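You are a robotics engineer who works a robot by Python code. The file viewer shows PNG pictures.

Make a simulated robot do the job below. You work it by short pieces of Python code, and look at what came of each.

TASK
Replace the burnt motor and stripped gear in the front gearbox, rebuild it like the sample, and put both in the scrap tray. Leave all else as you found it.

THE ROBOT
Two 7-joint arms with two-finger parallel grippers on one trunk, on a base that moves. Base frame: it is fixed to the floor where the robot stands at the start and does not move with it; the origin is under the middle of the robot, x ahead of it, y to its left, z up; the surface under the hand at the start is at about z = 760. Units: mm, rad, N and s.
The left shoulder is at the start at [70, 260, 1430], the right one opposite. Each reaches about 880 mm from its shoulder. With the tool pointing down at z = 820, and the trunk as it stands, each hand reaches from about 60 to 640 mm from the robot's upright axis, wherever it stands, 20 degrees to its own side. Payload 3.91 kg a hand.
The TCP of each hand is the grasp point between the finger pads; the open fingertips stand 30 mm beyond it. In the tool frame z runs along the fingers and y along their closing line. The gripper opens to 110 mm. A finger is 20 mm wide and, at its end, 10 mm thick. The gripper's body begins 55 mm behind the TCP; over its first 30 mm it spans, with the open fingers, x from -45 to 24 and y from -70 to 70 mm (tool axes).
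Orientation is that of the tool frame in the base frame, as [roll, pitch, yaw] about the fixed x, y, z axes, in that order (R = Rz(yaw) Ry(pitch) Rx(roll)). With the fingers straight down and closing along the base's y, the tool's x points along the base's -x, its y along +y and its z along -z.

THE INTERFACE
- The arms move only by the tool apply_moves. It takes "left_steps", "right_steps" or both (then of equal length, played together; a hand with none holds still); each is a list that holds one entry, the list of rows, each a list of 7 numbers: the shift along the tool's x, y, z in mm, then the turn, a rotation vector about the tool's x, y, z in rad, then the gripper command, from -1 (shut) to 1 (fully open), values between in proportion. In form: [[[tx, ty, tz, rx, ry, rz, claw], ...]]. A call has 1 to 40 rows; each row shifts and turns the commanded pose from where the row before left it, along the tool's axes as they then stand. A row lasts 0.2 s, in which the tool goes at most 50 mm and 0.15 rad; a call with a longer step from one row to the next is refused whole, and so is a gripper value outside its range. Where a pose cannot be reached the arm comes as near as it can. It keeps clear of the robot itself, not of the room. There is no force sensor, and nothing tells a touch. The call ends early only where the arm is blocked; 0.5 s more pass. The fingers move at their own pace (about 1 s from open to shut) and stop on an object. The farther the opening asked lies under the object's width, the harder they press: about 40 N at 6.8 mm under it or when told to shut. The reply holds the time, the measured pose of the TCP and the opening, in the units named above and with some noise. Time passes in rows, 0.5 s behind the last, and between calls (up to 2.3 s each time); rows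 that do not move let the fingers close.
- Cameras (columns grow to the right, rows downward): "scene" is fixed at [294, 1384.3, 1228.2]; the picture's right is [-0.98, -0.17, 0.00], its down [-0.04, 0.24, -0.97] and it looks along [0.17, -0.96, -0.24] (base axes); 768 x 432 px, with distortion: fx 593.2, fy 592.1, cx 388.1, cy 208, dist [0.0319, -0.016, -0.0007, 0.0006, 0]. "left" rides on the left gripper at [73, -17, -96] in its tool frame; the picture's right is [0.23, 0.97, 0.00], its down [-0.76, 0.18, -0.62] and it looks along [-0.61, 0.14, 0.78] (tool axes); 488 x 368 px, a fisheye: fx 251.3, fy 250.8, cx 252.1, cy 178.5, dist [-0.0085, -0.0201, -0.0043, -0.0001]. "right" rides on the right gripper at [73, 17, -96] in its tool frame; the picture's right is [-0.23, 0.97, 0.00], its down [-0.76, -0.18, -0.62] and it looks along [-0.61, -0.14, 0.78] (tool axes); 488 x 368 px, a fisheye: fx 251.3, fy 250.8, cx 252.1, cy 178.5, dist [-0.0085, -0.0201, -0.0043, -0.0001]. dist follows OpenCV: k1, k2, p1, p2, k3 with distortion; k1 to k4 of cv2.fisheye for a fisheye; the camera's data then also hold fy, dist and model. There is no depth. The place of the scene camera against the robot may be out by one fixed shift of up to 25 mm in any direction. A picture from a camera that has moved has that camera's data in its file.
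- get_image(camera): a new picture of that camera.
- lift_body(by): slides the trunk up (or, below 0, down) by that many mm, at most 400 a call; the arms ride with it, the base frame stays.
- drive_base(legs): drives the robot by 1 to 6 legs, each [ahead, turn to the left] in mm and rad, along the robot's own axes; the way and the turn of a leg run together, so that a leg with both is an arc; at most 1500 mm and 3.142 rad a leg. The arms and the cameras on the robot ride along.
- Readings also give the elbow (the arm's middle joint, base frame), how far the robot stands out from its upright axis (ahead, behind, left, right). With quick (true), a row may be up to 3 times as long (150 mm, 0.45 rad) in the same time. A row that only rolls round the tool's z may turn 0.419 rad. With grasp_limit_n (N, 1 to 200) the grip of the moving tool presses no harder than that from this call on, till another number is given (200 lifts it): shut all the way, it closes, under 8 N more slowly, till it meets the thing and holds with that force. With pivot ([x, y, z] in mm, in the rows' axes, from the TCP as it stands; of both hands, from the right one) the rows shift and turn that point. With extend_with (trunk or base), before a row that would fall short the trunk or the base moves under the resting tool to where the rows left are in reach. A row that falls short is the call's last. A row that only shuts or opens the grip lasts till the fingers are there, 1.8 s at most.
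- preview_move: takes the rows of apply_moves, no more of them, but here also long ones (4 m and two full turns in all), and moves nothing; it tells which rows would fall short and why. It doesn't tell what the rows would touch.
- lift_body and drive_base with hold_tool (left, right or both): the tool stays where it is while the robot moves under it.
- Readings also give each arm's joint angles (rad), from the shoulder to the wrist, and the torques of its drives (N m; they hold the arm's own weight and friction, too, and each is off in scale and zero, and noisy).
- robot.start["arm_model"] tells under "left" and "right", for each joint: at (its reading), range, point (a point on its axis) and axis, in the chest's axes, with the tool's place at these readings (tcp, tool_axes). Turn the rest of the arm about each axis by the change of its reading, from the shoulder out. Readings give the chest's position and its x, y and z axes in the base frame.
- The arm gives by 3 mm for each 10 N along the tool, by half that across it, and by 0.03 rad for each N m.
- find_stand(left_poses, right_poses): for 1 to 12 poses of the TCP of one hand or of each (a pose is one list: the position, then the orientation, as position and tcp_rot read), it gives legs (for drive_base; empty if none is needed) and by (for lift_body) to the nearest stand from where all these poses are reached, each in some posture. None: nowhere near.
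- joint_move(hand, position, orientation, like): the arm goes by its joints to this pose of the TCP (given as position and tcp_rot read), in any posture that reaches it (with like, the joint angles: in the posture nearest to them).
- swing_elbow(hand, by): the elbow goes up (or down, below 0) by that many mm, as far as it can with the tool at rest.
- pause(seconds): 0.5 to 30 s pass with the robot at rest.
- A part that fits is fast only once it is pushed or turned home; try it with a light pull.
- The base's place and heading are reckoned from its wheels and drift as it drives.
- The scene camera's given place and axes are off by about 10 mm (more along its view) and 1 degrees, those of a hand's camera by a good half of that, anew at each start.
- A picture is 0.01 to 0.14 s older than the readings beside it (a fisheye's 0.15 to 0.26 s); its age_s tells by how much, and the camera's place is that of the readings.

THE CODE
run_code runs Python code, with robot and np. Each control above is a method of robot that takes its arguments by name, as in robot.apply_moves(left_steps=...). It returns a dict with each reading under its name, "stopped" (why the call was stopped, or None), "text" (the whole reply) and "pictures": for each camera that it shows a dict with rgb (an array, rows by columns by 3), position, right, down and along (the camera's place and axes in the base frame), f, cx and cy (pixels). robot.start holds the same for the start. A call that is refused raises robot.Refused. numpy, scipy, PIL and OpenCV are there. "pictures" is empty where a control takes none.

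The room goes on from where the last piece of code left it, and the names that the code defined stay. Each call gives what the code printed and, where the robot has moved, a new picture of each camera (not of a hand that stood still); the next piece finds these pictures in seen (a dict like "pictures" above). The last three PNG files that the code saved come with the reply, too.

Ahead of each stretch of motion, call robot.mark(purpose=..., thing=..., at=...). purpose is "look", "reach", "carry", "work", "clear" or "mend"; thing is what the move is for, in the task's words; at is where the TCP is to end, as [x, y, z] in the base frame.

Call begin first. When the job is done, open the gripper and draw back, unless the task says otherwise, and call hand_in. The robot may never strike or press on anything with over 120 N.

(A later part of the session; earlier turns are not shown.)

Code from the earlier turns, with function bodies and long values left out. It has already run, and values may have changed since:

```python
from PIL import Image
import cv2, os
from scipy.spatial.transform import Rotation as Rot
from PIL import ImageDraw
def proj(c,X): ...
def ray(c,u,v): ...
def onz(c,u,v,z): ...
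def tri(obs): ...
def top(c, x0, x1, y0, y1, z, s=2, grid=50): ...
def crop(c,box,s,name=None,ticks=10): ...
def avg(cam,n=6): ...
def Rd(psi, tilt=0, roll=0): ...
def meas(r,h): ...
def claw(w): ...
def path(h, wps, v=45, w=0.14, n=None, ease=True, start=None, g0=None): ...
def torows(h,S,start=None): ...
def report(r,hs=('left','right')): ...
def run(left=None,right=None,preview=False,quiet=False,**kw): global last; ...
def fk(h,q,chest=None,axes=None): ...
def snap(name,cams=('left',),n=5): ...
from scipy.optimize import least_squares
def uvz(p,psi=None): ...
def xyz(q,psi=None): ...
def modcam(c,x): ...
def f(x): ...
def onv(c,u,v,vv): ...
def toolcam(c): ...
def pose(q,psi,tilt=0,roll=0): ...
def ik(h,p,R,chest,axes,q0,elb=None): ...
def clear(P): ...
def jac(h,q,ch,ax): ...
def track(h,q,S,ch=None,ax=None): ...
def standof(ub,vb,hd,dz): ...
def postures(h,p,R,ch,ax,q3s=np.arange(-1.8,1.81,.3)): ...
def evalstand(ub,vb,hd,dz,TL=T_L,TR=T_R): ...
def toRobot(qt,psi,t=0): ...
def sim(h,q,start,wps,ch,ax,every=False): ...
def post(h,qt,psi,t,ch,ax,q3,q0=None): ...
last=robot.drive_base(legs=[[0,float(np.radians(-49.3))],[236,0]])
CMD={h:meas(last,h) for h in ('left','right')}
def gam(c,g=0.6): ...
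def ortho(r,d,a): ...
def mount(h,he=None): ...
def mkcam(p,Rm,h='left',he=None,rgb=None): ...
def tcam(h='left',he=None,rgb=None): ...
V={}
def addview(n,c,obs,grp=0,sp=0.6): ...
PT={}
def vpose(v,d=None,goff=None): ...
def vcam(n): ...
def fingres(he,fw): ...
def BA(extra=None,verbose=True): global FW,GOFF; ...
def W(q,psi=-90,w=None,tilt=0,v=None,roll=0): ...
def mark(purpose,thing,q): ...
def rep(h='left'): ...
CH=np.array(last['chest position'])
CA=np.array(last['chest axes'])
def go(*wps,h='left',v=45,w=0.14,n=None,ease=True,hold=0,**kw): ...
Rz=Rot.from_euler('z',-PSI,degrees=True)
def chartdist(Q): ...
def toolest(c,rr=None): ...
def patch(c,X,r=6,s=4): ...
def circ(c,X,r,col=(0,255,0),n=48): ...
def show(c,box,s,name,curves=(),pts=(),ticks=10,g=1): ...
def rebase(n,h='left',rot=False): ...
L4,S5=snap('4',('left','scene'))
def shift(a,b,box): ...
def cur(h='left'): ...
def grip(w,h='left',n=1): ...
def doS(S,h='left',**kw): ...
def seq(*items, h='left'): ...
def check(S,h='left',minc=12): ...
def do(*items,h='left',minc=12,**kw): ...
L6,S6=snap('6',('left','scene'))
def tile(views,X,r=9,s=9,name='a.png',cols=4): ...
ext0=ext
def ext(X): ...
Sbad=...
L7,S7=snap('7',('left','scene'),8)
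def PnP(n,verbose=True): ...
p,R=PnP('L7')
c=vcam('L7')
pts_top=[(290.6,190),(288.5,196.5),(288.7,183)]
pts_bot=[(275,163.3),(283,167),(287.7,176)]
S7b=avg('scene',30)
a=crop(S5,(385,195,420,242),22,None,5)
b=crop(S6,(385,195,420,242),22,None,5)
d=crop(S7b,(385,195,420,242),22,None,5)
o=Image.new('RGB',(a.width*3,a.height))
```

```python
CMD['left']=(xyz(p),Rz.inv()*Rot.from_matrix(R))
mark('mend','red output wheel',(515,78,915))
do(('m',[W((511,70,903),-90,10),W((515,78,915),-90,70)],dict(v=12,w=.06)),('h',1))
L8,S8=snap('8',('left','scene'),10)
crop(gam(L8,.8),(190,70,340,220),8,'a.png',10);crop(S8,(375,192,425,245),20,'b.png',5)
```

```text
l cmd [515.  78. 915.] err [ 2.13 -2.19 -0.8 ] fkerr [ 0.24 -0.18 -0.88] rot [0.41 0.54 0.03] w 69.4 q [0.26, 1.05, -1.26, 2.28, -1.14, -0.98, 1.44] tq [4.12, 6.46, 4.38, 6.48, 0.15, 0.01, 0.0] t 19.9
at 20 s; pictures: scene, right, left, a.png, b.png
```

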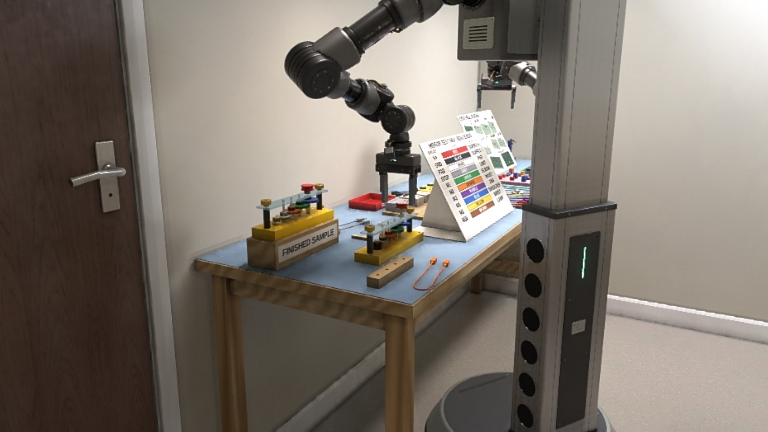

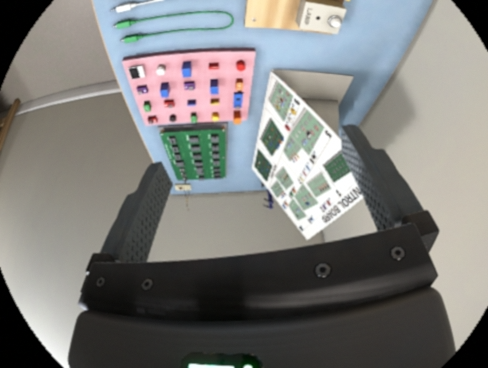

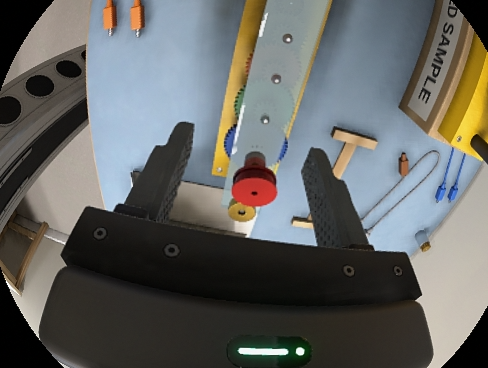

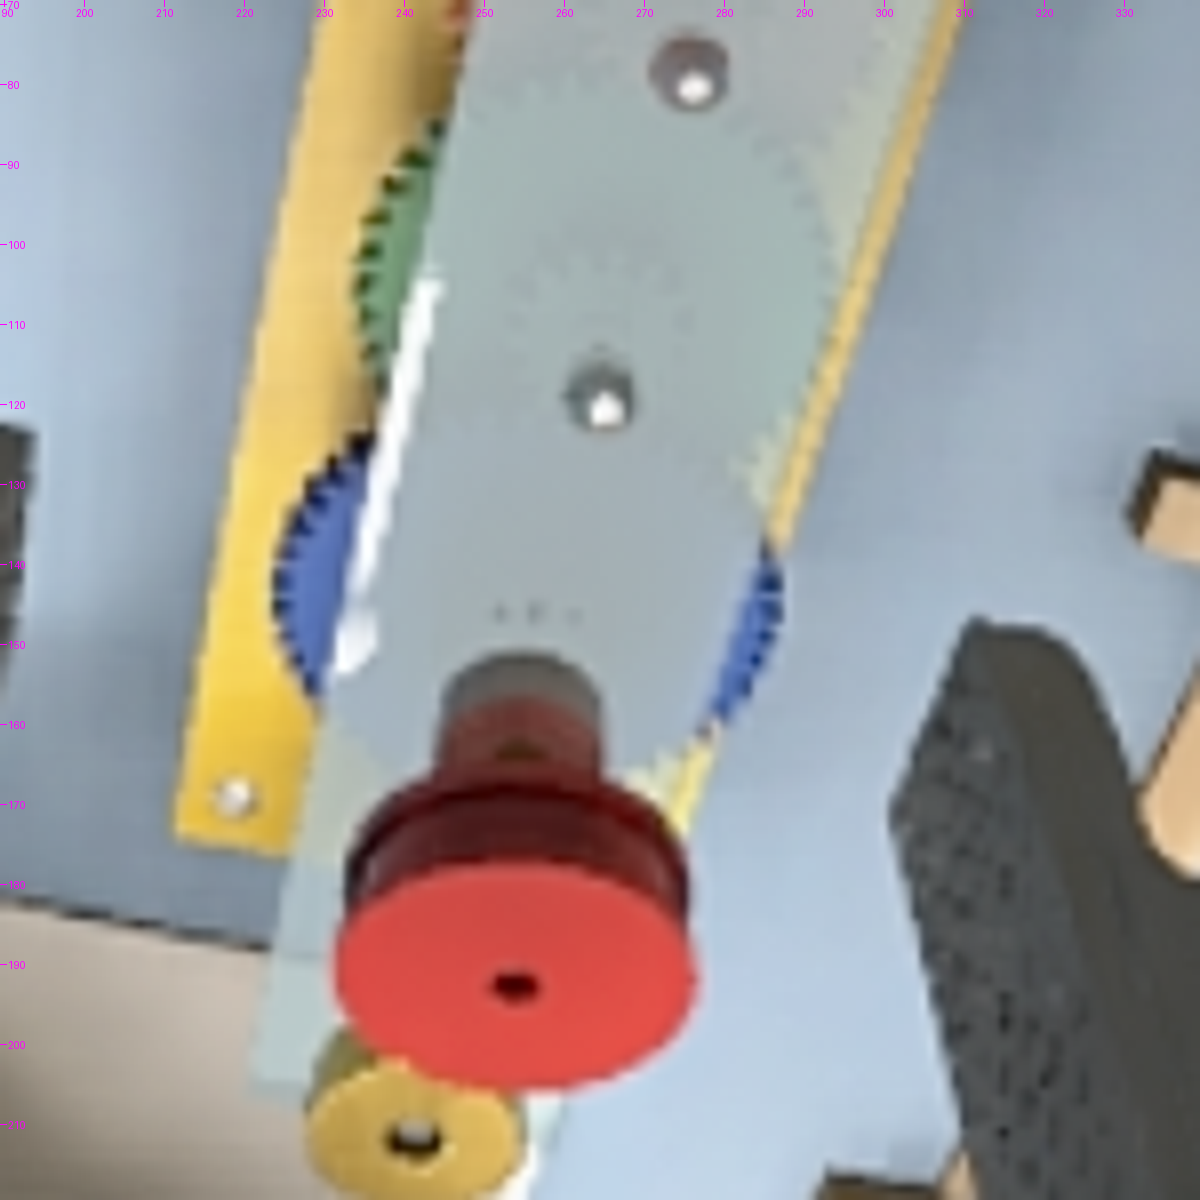

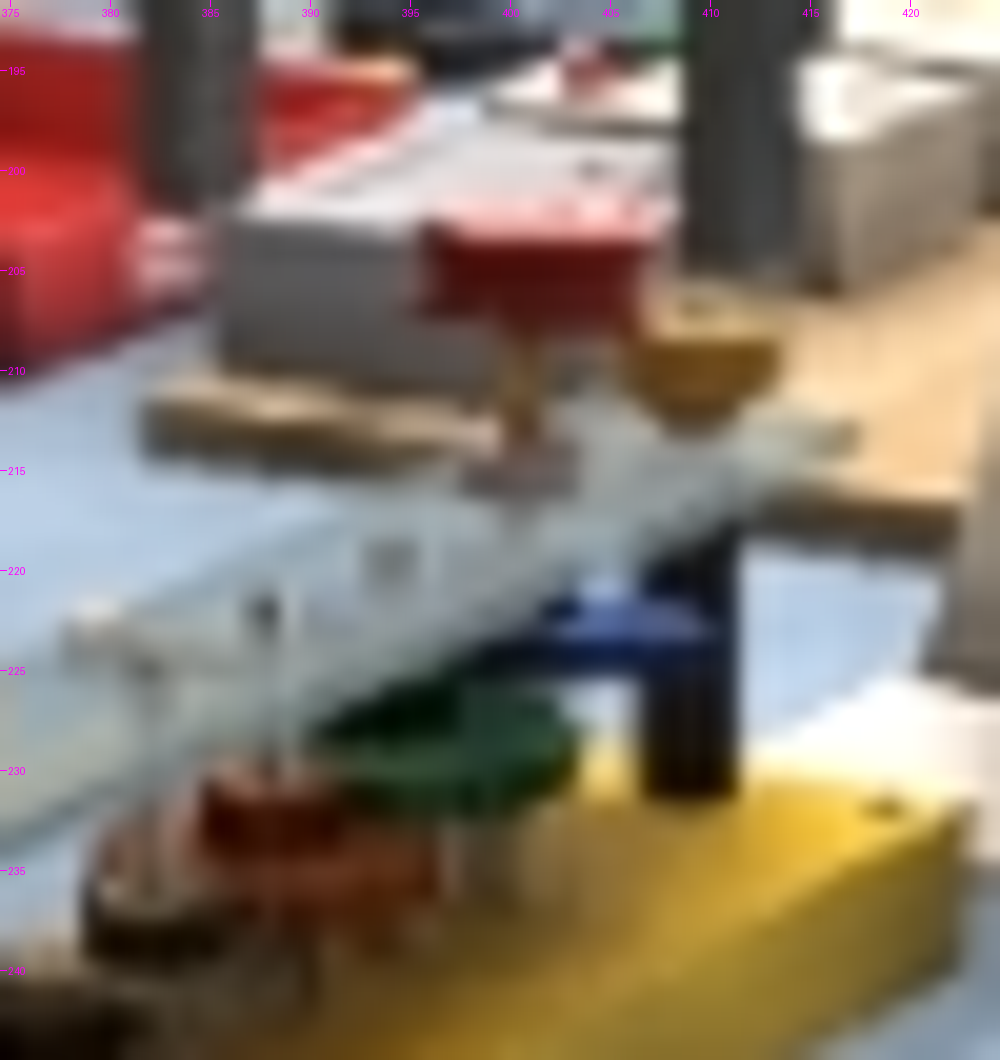

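```python
print(last['text'])
addview('L8',L8,dict(sFR=(218.7,169.2),g=(265,120.5),o=(276.1,80.2),nR=(241.2,212.1)),sp=1.0)
PnP('L8')
tile(['L8'],PT['Hnf'],12,14,'b.png');tile(['L8'],PT['sb'],12,14,'c.png')
def edgefit(c,X,r,nrm,ang,chan,search=3,sign=0):
    # strongest edge along the normal of the projected circle, for the angles given
    nrm=np.array(nrm,float)/np.linalg.norm(nrm);e1=np.cross([0,1,0],nrm);e1/=np.linalg.norm(e1);e2=np.cross(nrm,e1)
    P=lambda a,rr=r:proj(c,X+rr*(np.cos(a)[:,None]*e1+np.sin(a)[:,None]*e2))
    a=np.radians(ang);q=P(a);t=P(a+.01)-q;n=np.stack([t[:,1],-t[:,0]],1);n/=np.linalg.norm(n,axis=1)[:,None]
    n*=np.sign(((P(a,r+1)-q)*n).sum(1))[:,None]
    s=np.arange(-search,search+.01,.1);G=(q[:,None]+s[None,:,None]*n[:,None]).astype(np.float32)
    I=cv2.remap(cv2.GaussianBlur(chan.astype(np.float32),(0,0),.6),G[...,0],G[...,1],cv2.INTER_CUBIC)
    from scipy.ndimage import gaussian_filter1d
    D=gaussian_filter1d(I,4,axis=1,order=1,mode='nearest');D=np.abs(D) if sign==0 else sign*D
    k=D.argmax(1);return q+s[k][:,None]*n,D.max(1)
def circres(c,pts,X,r,nrm):
    nrm=np.array(nrm,float)/np.linalg.norm(nrm);out=[]
    for q in pts:
        o,w=ray(c,*q);Y=o+w*((X-o)@nrm)/(w@nrm);out.append(np.linalg.norm(Y-X)-r)
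    return np.array(out)
c=vcam('L8');rgb=c['rgb'].astype(float)
# red top face: bright red
m=((rgb[...,0]>140)&(rgb[...,1]<95)&(rgb[...,2]<95)).astype(np.uint8);m[:170]=0;m[215:]=0;m[:,:225]=0;m[:,285:]=0
cn=max(cv2.findContours(m,cv2.RETR_EXTERNAL,cv2.CHAIN_APPROX_NONE)[0],key=len)[:,0].astype(float)
print(cv2.fitEllipse(cn.astype(np.float32)))
man=[(231.1,190.5),(276.7,192),(254,177),(254,206),(238,181),(270,181.5),(238,201),(270,202)]
c5=vcam('L5');pt5,_=edgefit(c5,PT['red'],17,[0,0,1],np.arange(205,335,10),c5['rgb'][...,1]);print('r in L5',circres(c5,pt5,PT['red'],0,[0,0,1]))
c3=vcam('L3');pt3,_=edgefit(c3,PT['red'],17,[0,0,1],np.arange(185,355,10),c3['rgb'][...,1]);print('r in L3',circres(c3,pt3,PT['red'],0,[0,0,1]))
def f(x):
    X=x[:3];n=[x[3],x[4],1]
    return np.r_[circres(c,man,X,16.9,n)/.3,(proj(c,X)-(253.9,192.6))/.3,circres(vcam('L7'),pts_top,X,16.9,n)/.5]
s=least_squares(f,[528,30,871,0,-.1]);print(s.x,s.fun)
X=s.x[:3];n=np.array([s.x[3],s.x[4],1]);n/=np.linalg.norm(n)
for z in (840,831,816,781): print(z,X+n*(z-X[2])/n[2])
```

```text
time: 19.9
left_position: [515.7, -85.0, 914.2]
left_tcp_rot: [-3.13, -0.008, 1.26]
left_grip_width: 69.4
left_joint angles: [0.255, 1.049, -1.265, 2.281, -1.145, -0.983, 1.435]
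left_joint torques: [4.12, 6.46, 4.38, 6.48, 0.15, 0.01, 0.0]
left_elbow: [680.9, 100.4, 1225.2]
right_position: [289.4, -889.9, 1108.3]
right_tcp_rot: [-3.138, 0.471, 1.562]
right_grip_width: 110.2
right_joint angles: [0.529, 0.264, -0.108, 1.674, -0.119, -1.841, 0.852]
right_joint torques: [18.91, 4.25, 2.96, 6.93, 0.11, 0.45, -0.24]
right_elbow: [82.0, -624.7, 1131.8]
left joints allow a turn about the tool's z of: [4.363, -1.571]
trunk travel left (down, up): [-943.0, -3.0]
robot x, y, heading: [162.7, -181.0, -0.848]
stands out: [676.0, 284.0, 645.0, 435.0]
chest position: [163.1, -180.6, 1431.8]
chest axes: [[0.66, -0.7512, -0.0001], [0.7512, 0.66, -0.0001], [0.0001, 0.0, 1.0]]
L8 pose [516.66  75.89 914.46] d [ 0.67 -0.93  0.35  0.12 -0.28  0.03] res {'sFR': [0.2, -0.2], 'g': [-0.3, 0.7], 'o': [0.2, -0.2], 'nR': [0.0, -0.1]}
((253.7472686767578, 191.59088134765625), (27.557565689086914, 44.48477554321289), 90.6166000366211)
r in L5 [18.07 16.69 16.74 16.79 16.93 17.   16.92 17.15 17.08 17.23 17.3  17.51 17.35]
r in L3 [16.35 16.34 16.59 16.93 16.93 17.   16.92 16.68 17.4  17.   17.08 17.4  17.31 17.46 17.45 17.43 17.42]
[528.46  33.33 874.22  -0.01  -0.18] [-0.11 -0.75  0.42  0.29 -1.18  0.82 -0.53 -1.69  0.22 -0.14 -0.2   2.79 -1.68]
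840 [528.69  39.51 840.  ]
831 [528.75  41.14 831.  ]
816 [528.84  43.85 816.  ]
781 [529.08  50.18 781.  ]
at 20 s; pictures: b.png, c.png
```

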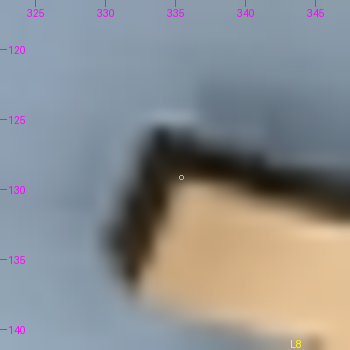

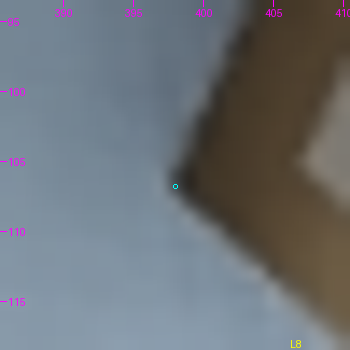

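```python
V['L8']['obs'].update(Hnf=(335.3,129.1),Hbot=(333.2,125.4),sb=(397.3,106.4));PnP('L8');rebase('L8',rot=True)
def simS(S,h='left'):
    o=track(h,last[h+'_joint angles'],S,CH,CA)
    for (q,P,e),s_ in zip(o,S):
        Rm=(Rz*s_[1]).as_matrix();t=uvz(s_[0]);print('tcp',t.round(0),'cam',(t+Rm@[80,-17,-100]).round(0),np.round(q,2).tolist(),'j5',uvz(P[4]).round(0),'elb',uvz(P[3]).round(0),round(e,1),round(clear(P)))
S=seq(('m',[W((565,60,900),-150,70,25),W((588,42,848),-175,70,48)]))
simS(S)
```

```text
L8 pose [516.6   76.03 914.86] d [ 0.61 -0.8   0.75  0.34 -1.34 -0.27] res {'sFR': [0.2, -0.2], 'g': [-0.4, 0.6], 'o': [0.1, -0.2], 'nR': [0.0, -0.3], 'Hnf': [-0.1, -0.1], 'Hbot': [0.1, 0.1], 'sb': [0.4, 0.3]}
rebase by [ 1.6  -1.97 -0.14] [ 0.44  0.57 -0.1 ]
tcp [519.  75. 914.] cam [ 510.  157. 1013.] [0.24, 1.07, -1.24, 2.27, -1.08, -0.95, 1.3] j5 [ 586.   92. 1148.] elb [ 615.  308. 1233.] 0.0 104
tcp [525.  73. 912.] cam [ 528.  161. 1007.] [0.21, 1.11, -1.21, 2.25, -0.96, -0.87, 1.05] j5 [ 594.  107. 1148.] elb [ 612.  319. 1244.] 0.0 107
tcp [531.  71. 911.] cam [ 547.  162. 1001.] [0.2, 1.14, -1.19, 2.22, -0.89, -0.78, 0.84] j5 [ 602.  117. 1147.] elb [ 611.  326. 1253.] 0.0 110
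tcp [536.  69. 909.] cam [566. 162. 994.] [0.2, 1.16, -1.18, 2.19, -0.85, -0.68, 0.67] j5 [ 612.  124. 1146.] elb [ 613.  329. 1259.] 0.0 114
tcp [542.  68. 907.] cam [585. 159. 987.] [0.21, 1.17, -1.17, 2.15, -0.84, -0.59, 0.52] j5 [ 623.  128. 1145.] elb [ 615.  330. 1263.] 0.0 117
tcp [548.  66. 905.] cam [604. 155. 980.] [0.23, 1.17, -1.16, 2.11, -0.85, -0.49, 0.38] j5 [ 635.  130. 1143.] elb [ 618.  329. 1265.] 0.0 121
tcp [553.  64. 904.] cam [622. 149. 972.] [0.25, 1.17, -1.16, 2.06, -0.87, -0.4, 0.24] j5 [ 648.  130. 1140.] elb [ 621.  326. 1266.] 0.0 125
tcp [559.  62. 902.] cam [639. 142. 965.] [0.28, 1.16, -1.16, 2.01, -0.9, -0.31, 0.11] j5 [ 661.  128. 1137.] elb [ 625.  321. 1264.] 0.0 128
tcp [565.  60. 900.] cam [655. 132. 957.] [0.32, 1.14, -1.17, 1.96, -0.94, -0.23, -0.02] j5 [ 676.  125. 1133.] elb [ 630.  315. 1261.] 0.0 132
tcp [570.  56. 889.] cam [672. 121. 936.] [0.38, 1.08, -1.18, 1.83, -1.03, -0.11, -0.14] j5 [ 699.  112. 1116.] elb [ 638.  297. 1247.] 0.0 137
tcp [575.  52. 877.] cam [686. 107. 913.] [0.44, 1.01, -1.21, 1.68, -1.13, 0.01, -0.27] j5 [ 722.   97. 1096.] elb [ 647.  273. 1231.] 0.0 144
tcp [580.  48. 865.] cam [699.  93. 890.] [0.5, 0.93, -1.26, 1.51, -1.22, 0.11, -0.42] j5 [ 745.   79. 1074.] elb [ 657.  244. 1216.] 0.0 153
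tcp [585.  44. 854.] cam [709.  78. 867.] [0.57, 0.83, -1.33, 1.31, -1.32, 0.2, -0.6] j5 [ 766.   58. 1049.] elb [ 668.  206. 1202.] 0.0 164
tcp [588.  42. 848.] cam [714.  70. 855.] [0.61, 0.77, -1.37, 1.2, -1.36, 0.25, -0.7] j5 [ 776.   46. 1036.] elb [ 672.  184. 1195.] 0.0 169
at 20 s; pictures: none, as the robot has not moved
```

```python
mark('mend','output axle under the plate',(588,42,848))
do(('m',[W((565,60,900),-150,70,25),W((588,42,848),-175,70,48)]),('h',1))
L9,S9=snap('9',('left','scene'),12)
crop(gam(L9,.7),(130,30,400,230),6,'a.png',10)
```

```text
l cmd [588.  42. 848.] err [-0.02 -0.37 -0.2 ] fkerr [-1.3   1.11 -0.07] rot [-0.3   0.04 -0.12] w 69.4 q [0.64, 0.78, -1.44, 1.22, -1.32, 0.28, -0.68] tq [13.33, 5.16, 6.22, 3.68, -0.82, 0.39, 0.14] t 23.3
at 23 s; pictures: scene, left, a.png
```

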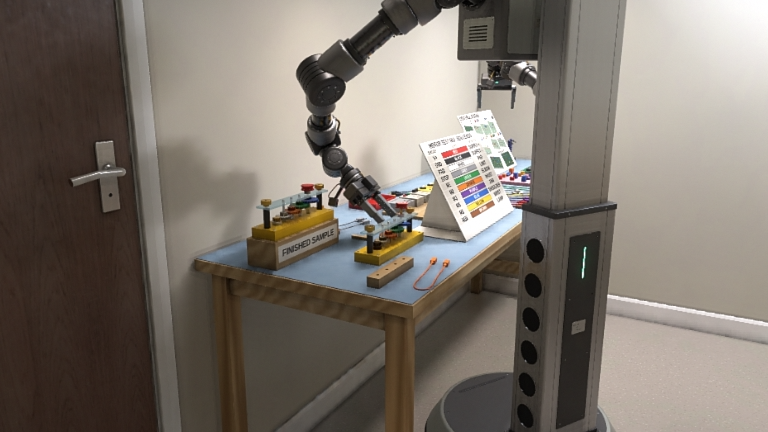

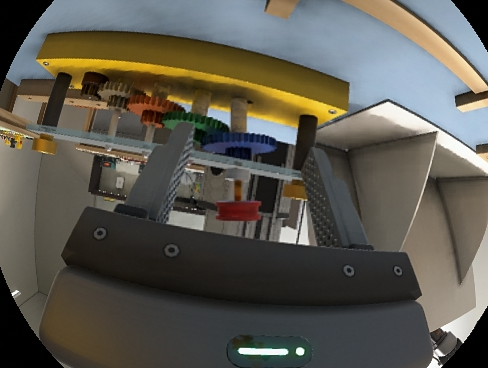

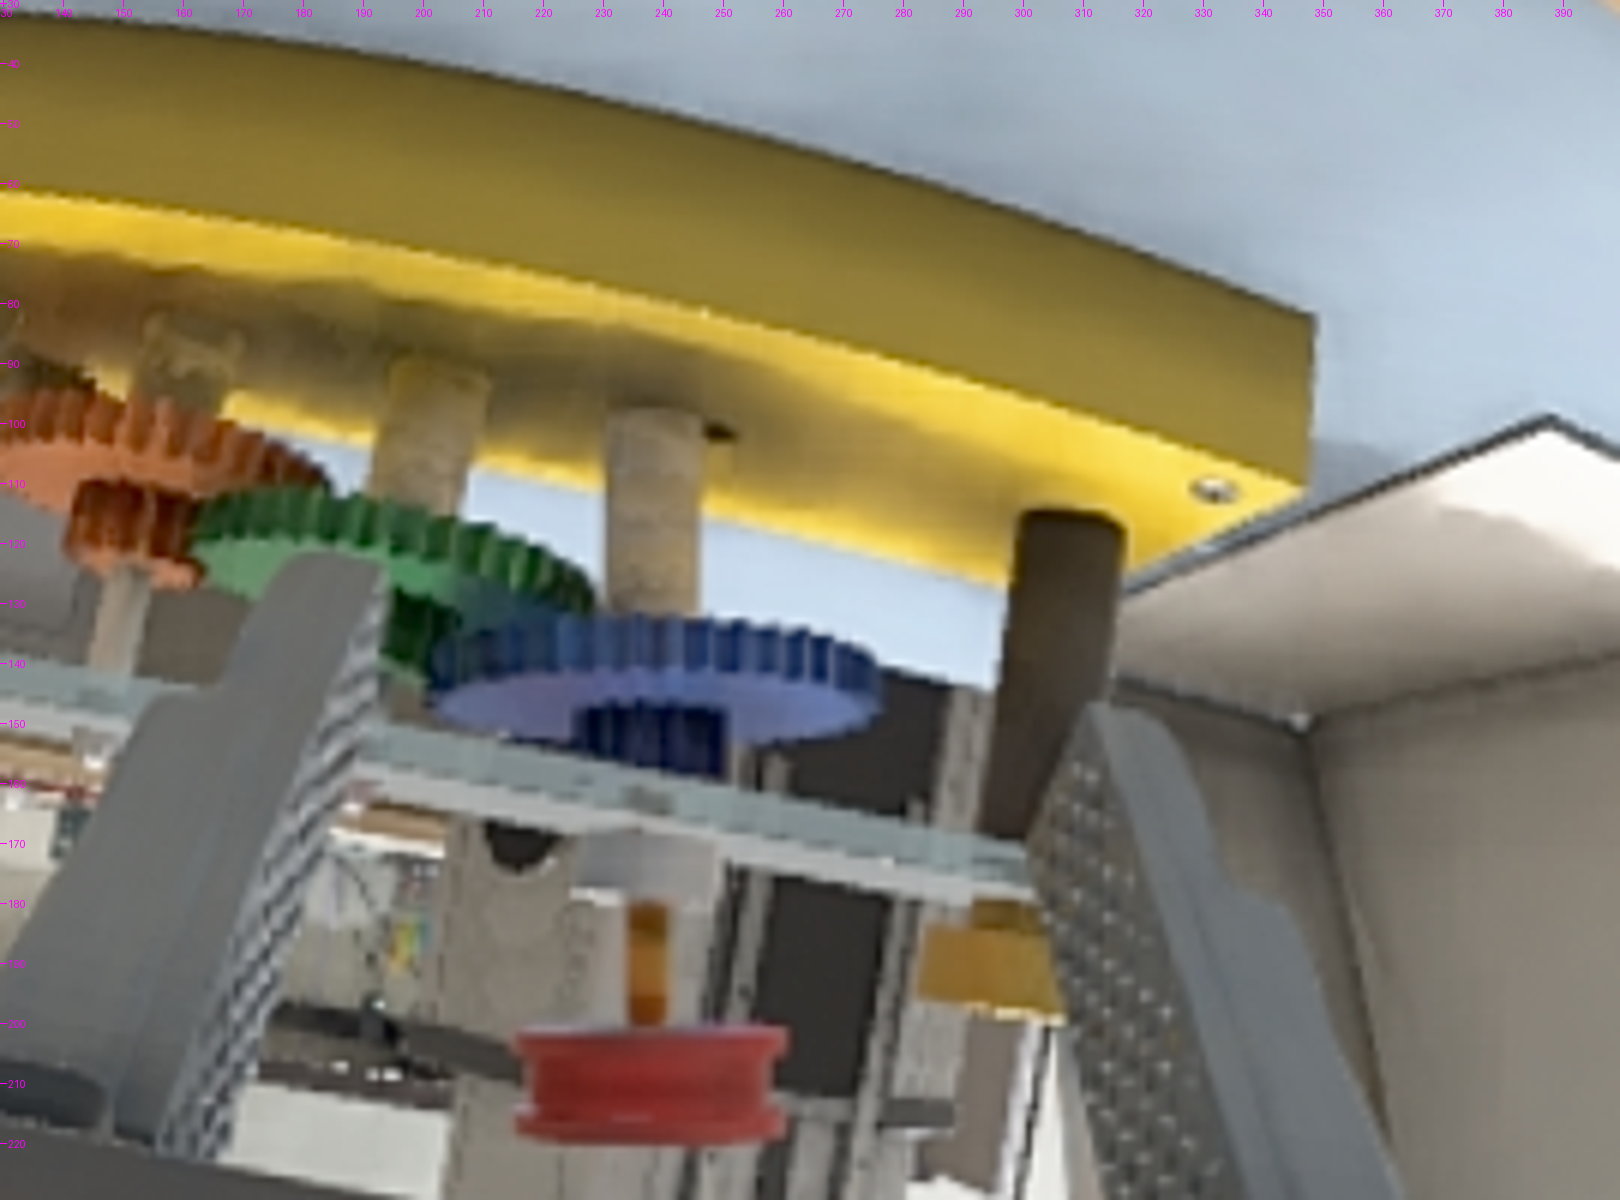

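```python
addview('L9',L9,dict(sBR=(331.7,111.0),cf=(387.5,100.3)),sp=1.0)
show(vcam('L9'),(20,20,170,170),8,'b.png',pts=PT,g=.7)
def side(c,u,v0,v1,z0,z1,s=6,g=.7,step=10):
    vs=v0+(np.arange(int(abs(v1-v0)*s))+.5)/s*np.sign(v1-v0);zs=z1-(np.arange(int((z1-z0)*s))+.5)/s
    Z,Vv=np.meshgrid(zs,vs,indexing='ij');uv=proj(c,np.stack([np.full_like(Z,u),Vv,Z],-1)).astype(np.float32)
    im=Image.fromarray(cv2.remap(gam(c,g),uv[...,0],uv[...,1],cv2.INTER_CUBIC));d=ImageDraw.Draw(im)
    for z in np.arange(np.ceil(z0/step)*step,z1,step):
        d.text((2,(z1-z)*s-5),str(int(z)),fill=(255,0,255))
        for v in np.arange(np.ceil(min(v0,v1)/step)*step,max(v0,v1),step):
            x,y=abs(v-v0)*s,(z1-z)*s;d.line([x-2,y,x+2,y],fill=(255,0,255));d.line([x,y-2,x,y+2],fill=(255,0,255))
    for v in np.arange(np.ceil(min(v0,v1)/step)*step,max(v0,v1),step): d.text((abs(v-v0)*s-6,2),str(int(v)),fill=(255,0,255))
    return im
PnP('L9')
side(vcam('L9'),527,-35,225,760,885,6.5).save('a.png')
```

```text
L9 pose [587.43  39.86 846.25] d [ 0.34 -2.71 -1.78 -0.43 -0.06 -0.21] res {'sBR': [1.0, -1.2], 'cf': [-0.7, 1.0]}
at 23 s; pictures: b.png, a.png
```

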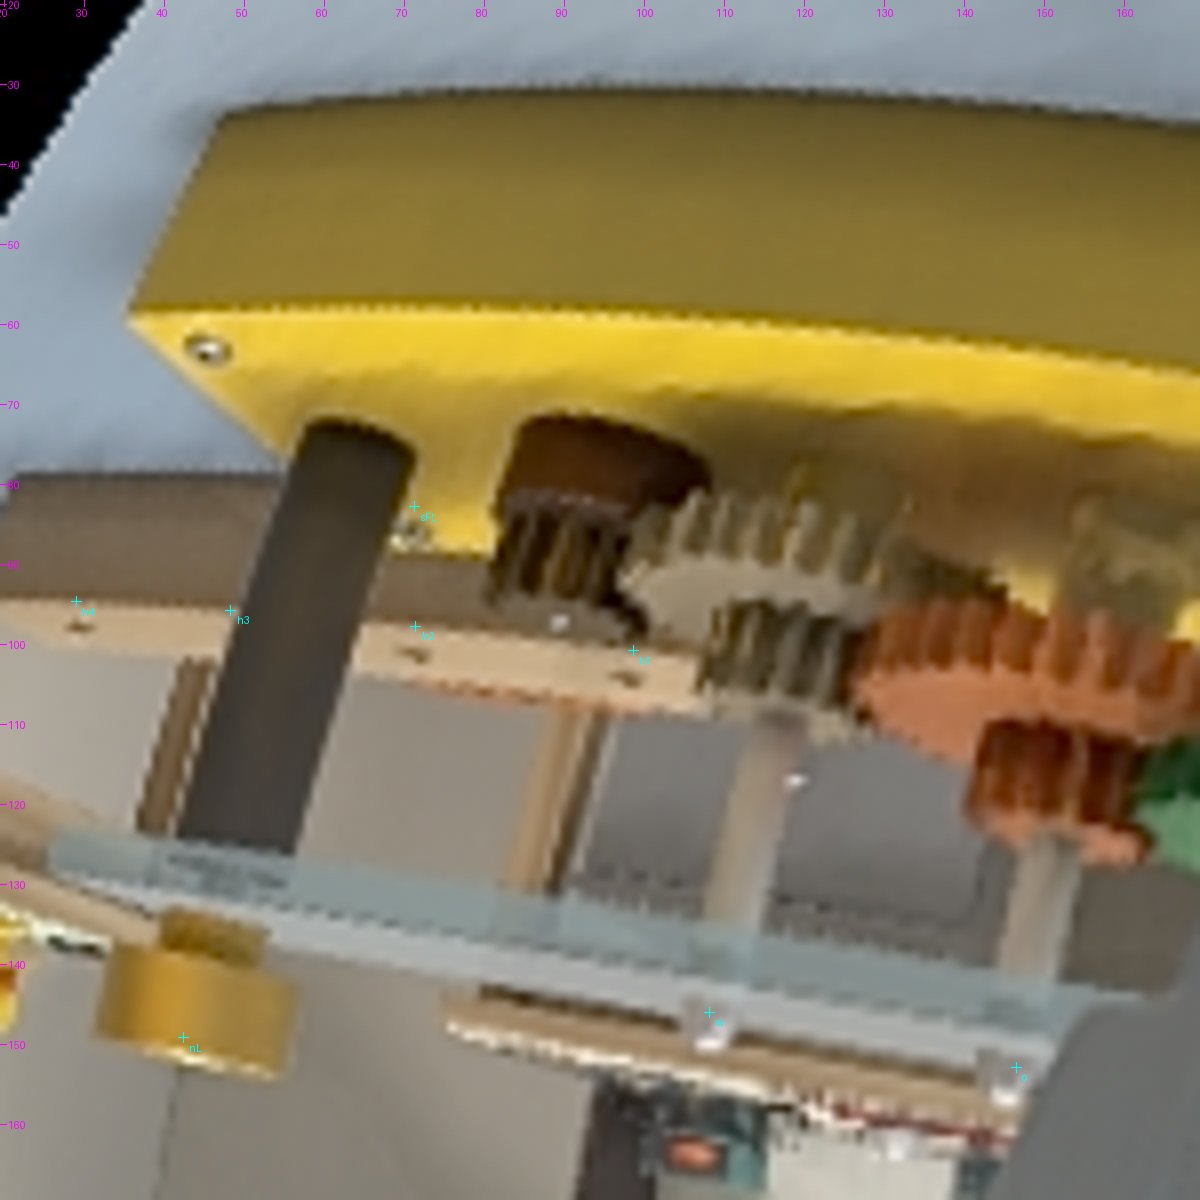

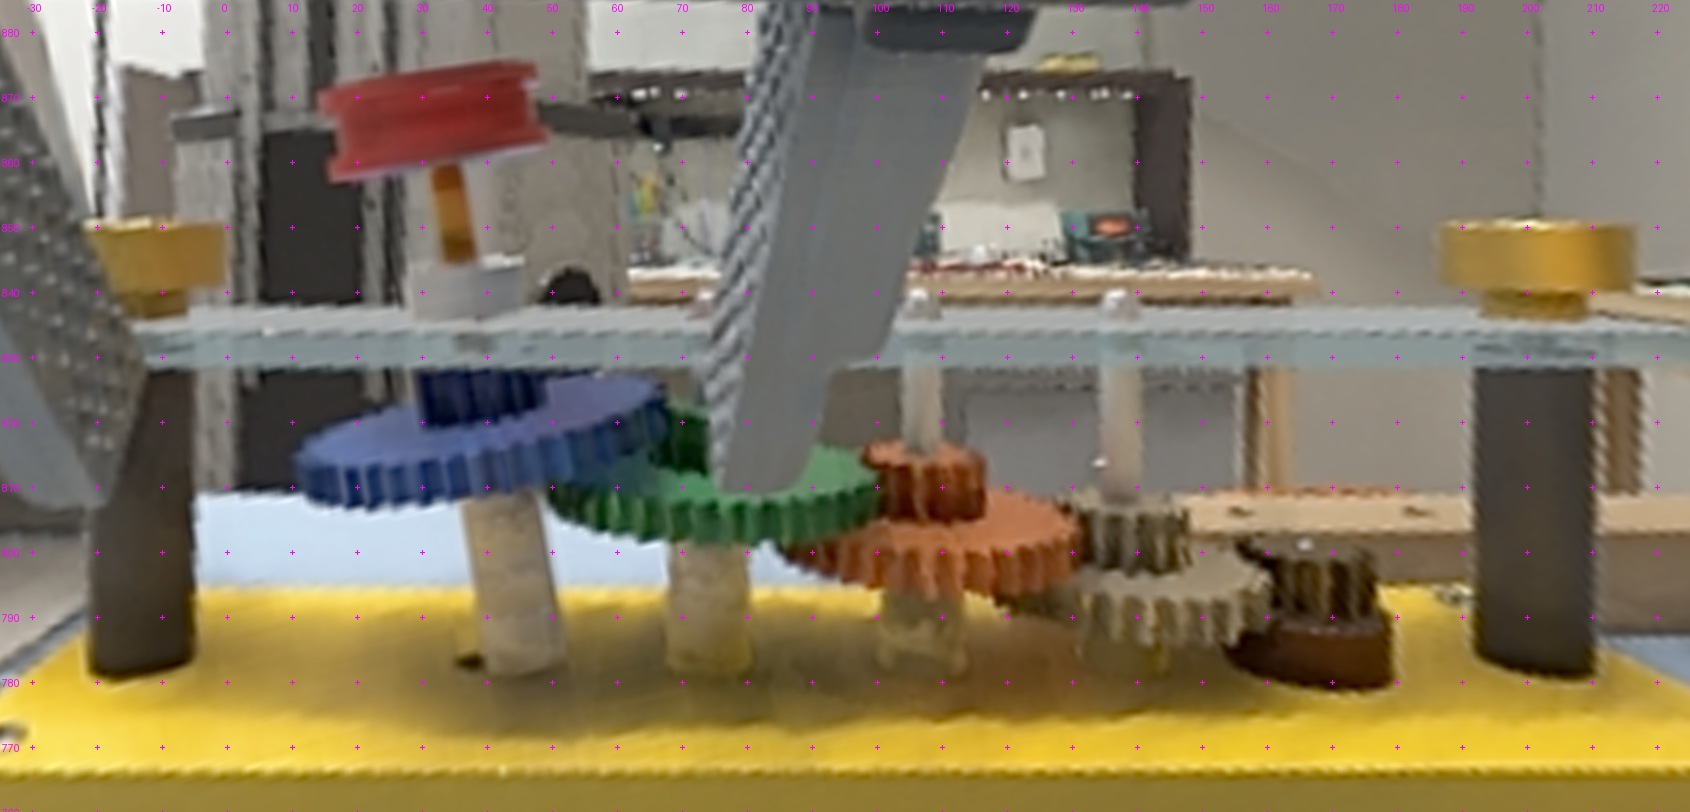

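```python
V['L9']['obs']=dict(sBR=(331.7,111.0),sBL=(45.3,63.0),sFL=(70.8,86,.6),h1=(97.5,104),h2=(71,101),h4=(29,97.8),w=(107.7,149.8,.7),o=(145,156.5,.7),nL=(43,152,1),cf=(387.5,100.3,.8),hole=(248.6,101.5,.6),bBRb=(348.7,81.8),bBRt=(347,110),bBLb=(46.8,33.5),bBLt=(35.3,58.7))
V['L3']['obs']['bBRt']=(271.2,159.2,.6);V['L2']['obs']['bBRt']=(246.4,198,.6);V['L2']['obs']['sBL']=(290.5,-0.2,.8)
PT.update(sBL=np.array([554.7,211,782.4]),hole=np.array([527,38.7,781.5]),bBRb=np.array([561,-27,757.]),bBRt=np.array([561,-27,781.5]),bBLb=np.array([561,217,757.]),bBLt=np.array([561,217,781.5]))
ext1=ext
def ext(X):
    a=X['sFL']-X['sFR'];a/=np.linalg.norm(a);n=np.array([a[1],-a[0],0])
    return np.r_[ext1(X),(X['sBL']-X['sBR']-X['sFL']+X['sFR'])/.2,(X['hole']-X['red'])[:2]/.3,(X['hole'][2]-X['bBRt'][2])/.2,(X['bBRb']-X['bBRt'])[:2]/.2,(X['bBLb']-X['bBLt'])[:2]/.2,(X['bBLt'][2]-X['bBRt'][2])/.2,(X['bBLb'][2]-X['sb'][2])/.3,(X['bBRb'][2]-X['sb'][2])/.3,(X['bBLt']-X['bBRt'])@n/.2,(X['sBR'][2]-X['bBRt'][2]-.7)/.6]
for n in ('L7','L8','L9'): V[n]['sp']=.9
BA(ext)
print(vpose(V['L9'])[0])
side(vcam('L9'),PT['red'][0],0,125,770,885,11,step=5).save('a.png')
```

```text
HE [ 4.71  1.09 -2.27  2.81 -3.98  6.2 ] +- [0.5  0.3  0.76 1.28 1.86 2.07] goff [1.91 0.46 1.69] fw [-0.41  0.27] cost 43.16800684674776 246
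fing [ 0.38  0.42  0.31  0.95 -0.37 -0.12 -0.8  -0.39  0.27 -0.69 -0.62 -0.43 -0.08 -0.08 -0.55 -0.01 -0.45  0.13 -0.35  0.35 -0.04 -0.59 -0.58  0.91]
L4 [-0.68  0.26  0.2   0.03  0.66  0.27] {}
L5 [-0.82  0.12 -0.18 -0.11  0.11 -0.33] {}
L6 [ 0.2   0.13 -1.39 -0.06  1.06  0.38] {}
L7 [ 1.48  0.5   0.58 -0.27 -2.19  0.46] {}
L8 [ 0.41 -0.91  0.48  0.28 -0.82 -0.34] {}
L9 [ 0.74 -0.57 -0.02 -1.39 -0.02 -0.52] {}
Hbot [616.    54.71 759.95] [0.63 0.54 1.  ]
Hfb [ 675.64 -106.81  770.71] [2.85 4.43 3.75]
Hff [ 616.65 -109.93  767.4 ] [1.84 4.04 3.33]
Hnb [672.38  55.56 772.25] [3.85 2.39 3.65]
Hnf [615.94  54.61 768.68] [0.66 0.55 1.12]
bBLb [562.93 219.98 760.17] [0.79 1.12 0.97]
bBLt [562.92 219.92 784.01] [0.77 1.12 0.86]
bBRb [562.65 -26.86 759.91] [0.62 0.76 0.96]
bBRt [562.62 -26.85 784.02] [0.6  0.76 0.85]
cf [563.72 -66.74 761.94] [0.63 1.1  1.17]
g [526.51  76.05 841.26] [0.35 0.46 0.77]
h1 [432.6  205.63 782.43] [0.74 0.84 0.96]
h2 [432.78 247.41 782.43] [0.8  0.99 0.96]
h3 [432.82 289.33 782.42] [0.89 1.16 0.98]
h4 [432.7  331.23 782.44] [0.96 1.33 0.97]
hole [526.44  40.12 784.03] [0.46 0.61 0.86]
nL [526.56 204.71 852.44] [0.57 0.85 0.88]
nR [526.38 -11.36 852.5 ] [0.38 0.9  0.9 ]
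o [526.5  109.34 841.12] [0.37 0.49 0.74]
red [526.44  40.16 860.47] [0.36 0.61 0.88]
sBL [554.41 211.36 784.76] [0.63 0.85 0.85]
sBR [554.04 -18.39 784.76] [0.51 0.69 0.84]
sFL [498.88 211.29 784.78] [0.6  0.82 0.86]
sFR [498.56 -18.41 784.77] [0.48 0.68 0.85]
sb [686.65 103.26 759.98] [0.95 0.61 0.96]
w [526.44 140.63 841.06] [0.43 0.58 0.75]
[587.83  42.01 848.01]
at 23 s; pictures: a.png
```

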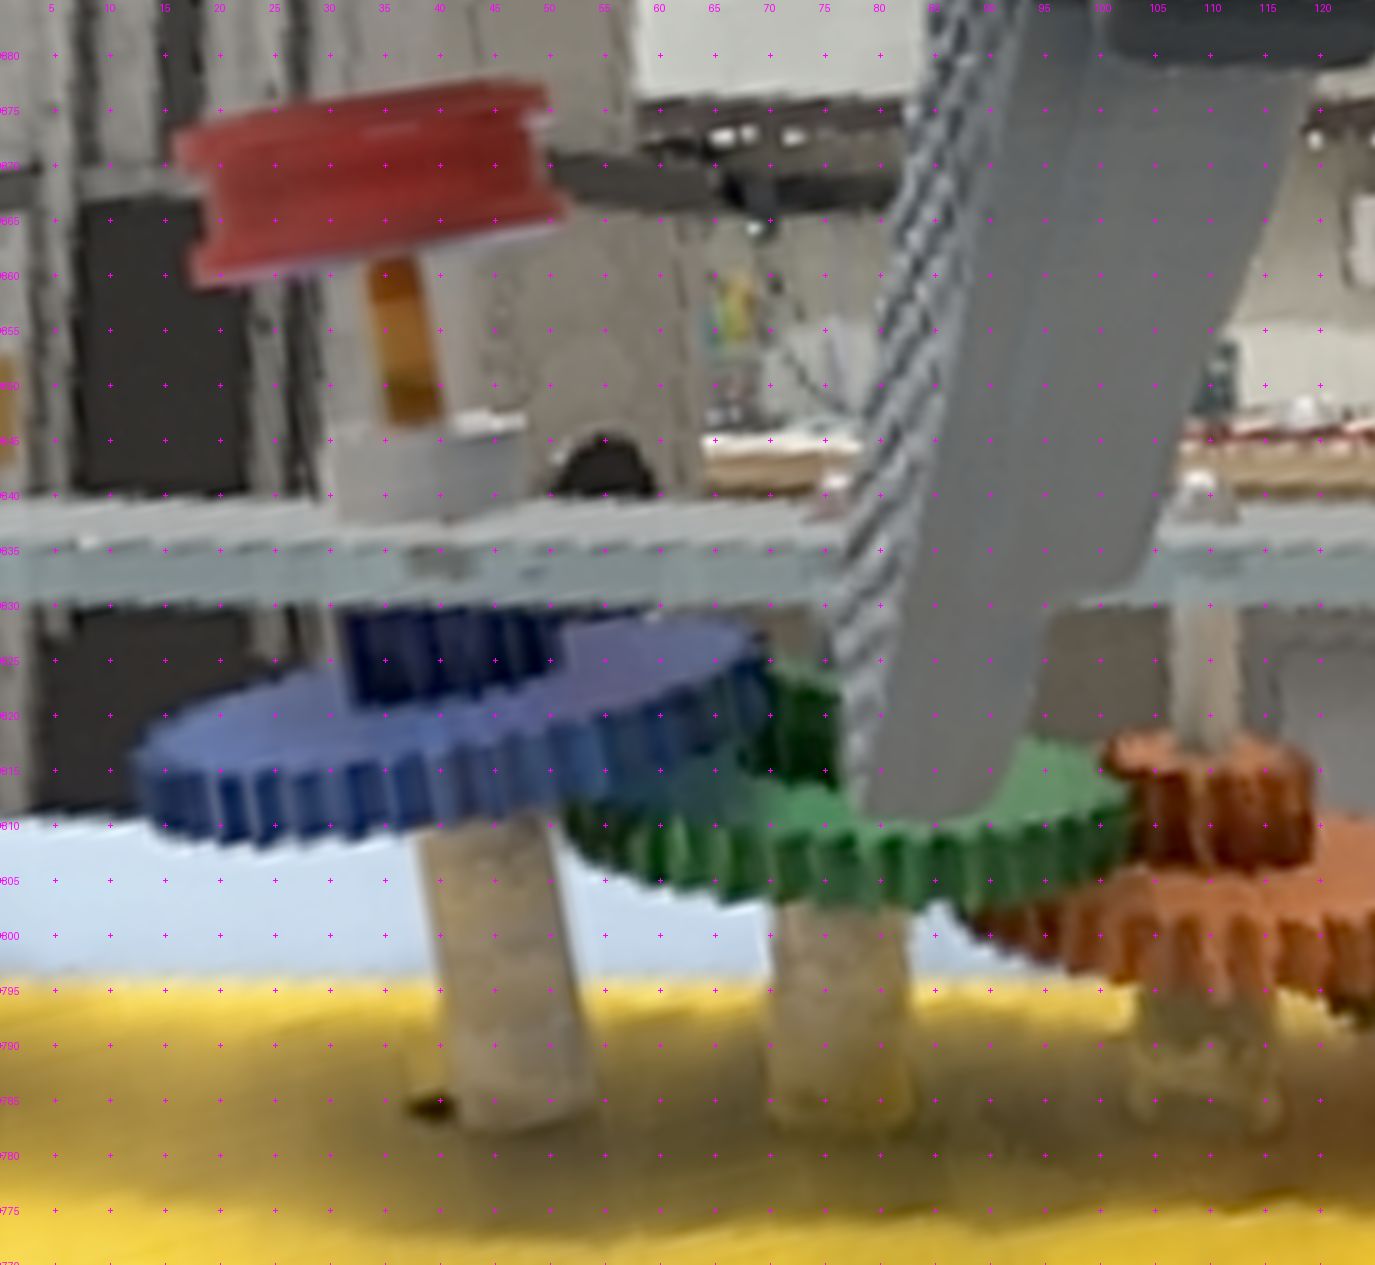

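```python
rebase('L9',rot=True)
def TP(G,Rt,depth):
    # TCP pose (base frame) that puts the point G (table axes) 'depth' mm inside the fingertips
    return xyz(np.array(G)-(30-depth)*Rt.apply([0,0,1])),Rz.inv()*Rt
def RT(psi,tilt=0,lean=0): return Rot.from_euler('x',lean,degrees=True)*Rd(psi,tilt)
Rg=RT(-180,38,8.7);print(Rg.apply([0,0,1]),Rot.from_euler('x',8.7,degrees=True).apply([0,0,-1]))
Gp=np.array([526.4,33.3,869.9])
S=seq(('m',[TP(Gp,Rg,-20)+(claw(54),),TP(Gp,Rg,8)+(claw(46),14)],dict(v=30,w=.1)),('h',1))
simS(S)
Rv=RT(-180,38)
S2_=path('left',[TP([526.4,40.1,870],Rv,8),TP([526.4,40.1,950],Rv,8),TP([432.6,205.6,950],Rv,8),TP([432.6,205.6,852],Rv,8)],start=S[-1][:2])
o=track('left',track('left',last['left_joint angles'],S,CH,CA)[-1][0],S2_,CH,CA)
for q,P,e in o: print(uvz(P[-1]).round(0),np.round(q,2).tolist(),round(e,1),round(clear(P)))
```

```text
rebase by [-0.17  0.01  0.01] [-0.3   0.17 -0.34]
[-0.62  0.12 -0.78] [ 0.    0.15 -0.99]
tcp [582.  39. 859.] cam [709.  64. 870.] [0.64, 0.8, -1.42, 1.32, -1.33, 0.22, -0.6] j5 [ 766.   38. 1052.] elb [ 678.  191. 1206.] 0.0 154
tcp [571.  34. 881.] cam [697.  54. 901.] [0.65, 0.84, -1.4, 1.52, -1.35, 0.1, -0.42] j5 [ 748.   22. 1081.] elb [ 681.  202. 1215.] 0.0 124
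tcp [560.  29. 902.] cam [686.  43. 932.] [0.67, 0.85, -1.4, 1.69, -1.4, 0.0, -0.25] j5 [ 729.    2. 1108.] elb [ 685.  203. 1221.] 0.0 97
tcp [552.  28. 902.] cam [676.  41. 934.] [0.66, 0.84, -1.4, 1.72, -1.41, -0.03, -0.2] j5 [ 718.   -3. 1109.] elb [ 683.  201. 1218.] 0.0 86
tcp [544.  30. 892.] cam [668.  42. 924.] [0.64, 0.83, -1.41, 1.71, -1.38, -0.05, -0.21] j5 [ 712.   -1. 1098.] elb [ 679.  201. 1212.] 0.0 83
tcp [540.  31. 887.] cam [665.  43. 919.] [0.63, 0.83, -1.41, 1.7, -1.37, -0.06, -0.22] j5 [ 708.    0. 1093.] elb [ 677.  201. 1209.] 0.1 82
tcp [540.  31. 887.] cam [665.  43. 919.] [0.63, 0.83, -1.41, 1.7, -1.37, -0.06, -0.22] j5 [ 708.    0. 1093.] elb [ 677.  201. 1209.] 0.1 82
[540.  35. 887.] [0.6, 0.87, -1.4, 1.72, -1.32, -0.05, -0.28] 0.0 89
[540.  40. 901.] [0.58, 0.94, -1.37, 1.8, -1.27, -0.03, -0.34] 0.1 97
[540.  40. 943.] [0.63, 1.0, -1.34, 1.94, -1.32, -0.0, -0.23] 0.0 98
[531.  55. 967.] [0.63, 1.06, -1.33, 2.06, -1.33, 0.01, -0.18] 0.0 110
[511.  91. 967.] [0.55, 1.15, -1.34, 2.11, -1.26, -0.03, -0.23] 0.0 133
[490. 128. 967.] [0.48, 1.24, -1.36, 2.14, -1.18, -0.06, -0.31] 0.0 161
[470. 164. 967.] [0.39, 1.33, -1.39, 2.16, -1.09, -0.09, -0.4] 0.0 194
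[449. 200. 967.] [0.31, 1.4, -1.43, 2.16, -0.98, -0.12, -0.51] 0.0 229
[446. 206. 932.] [0.27, 1.34, -1.46, 2.04, -0.92, -0.12, -0.58] 0.2 231
[446. 206. 890.] [0.25, 1.25, -1.47, 1.89, -0.89, -0.11, -0.64] 0.0 229
[446. 206. 869.] [0.24, 1.2, -1.48, 1.82, -0.87, -0.1, -0.67] 0.0 229
at 23 s; pictures: none, as the robot has not moved
```

```python
mark('mend','red pulley with its axle',uvz(S[-1][0]))
check(S);doS(S)
L10,=snap('10',n=8)
addview('L10',L10,{},sp=.9)
c=vcam('L10');nrm=Rot.from_euler('x',8.7,degrees=True).apply([0,0,1]);Xt=np.array([526.4,32.5,875.3])
def circ3(c,X,r,nrm,n=48):
    nrm=np.array(nrm,float)/np.linalg.norm(nrm);e1=np.cross([0,1,0],nrm);e1/=np.linalg.norm(e1);e2=np.cross(nrm,e1);a=np.linspace(0,2*np.pi,n+1)
    return proj(c,X+r*(np.cos(a)[:,None]*e1+np.sin(a)[:,None]*e2))
show(c,(130,0,380,220),6,'a.png',[circ3(c,Xt,17,nrm),circ3(c,Xt-14*nrm,17,nrm)],PT,g=.7)
```

```text
l cmd [539.94  30.68 887.04] err [ 1.58 -0.72  0.46] fkerr [-0.67  0.87 -0.15] rot [ 0.06 -0.13  0.28] w 50.3 q [0.76, 0.84, -1.64, 1.73, -1.23, 0.0, -0.18] tq [12.25, 2.36, 6.69, 5.18, -0.09, 0.53, 0.07] t 25.2
at 25 s; pictures: scene, left, a.png
```

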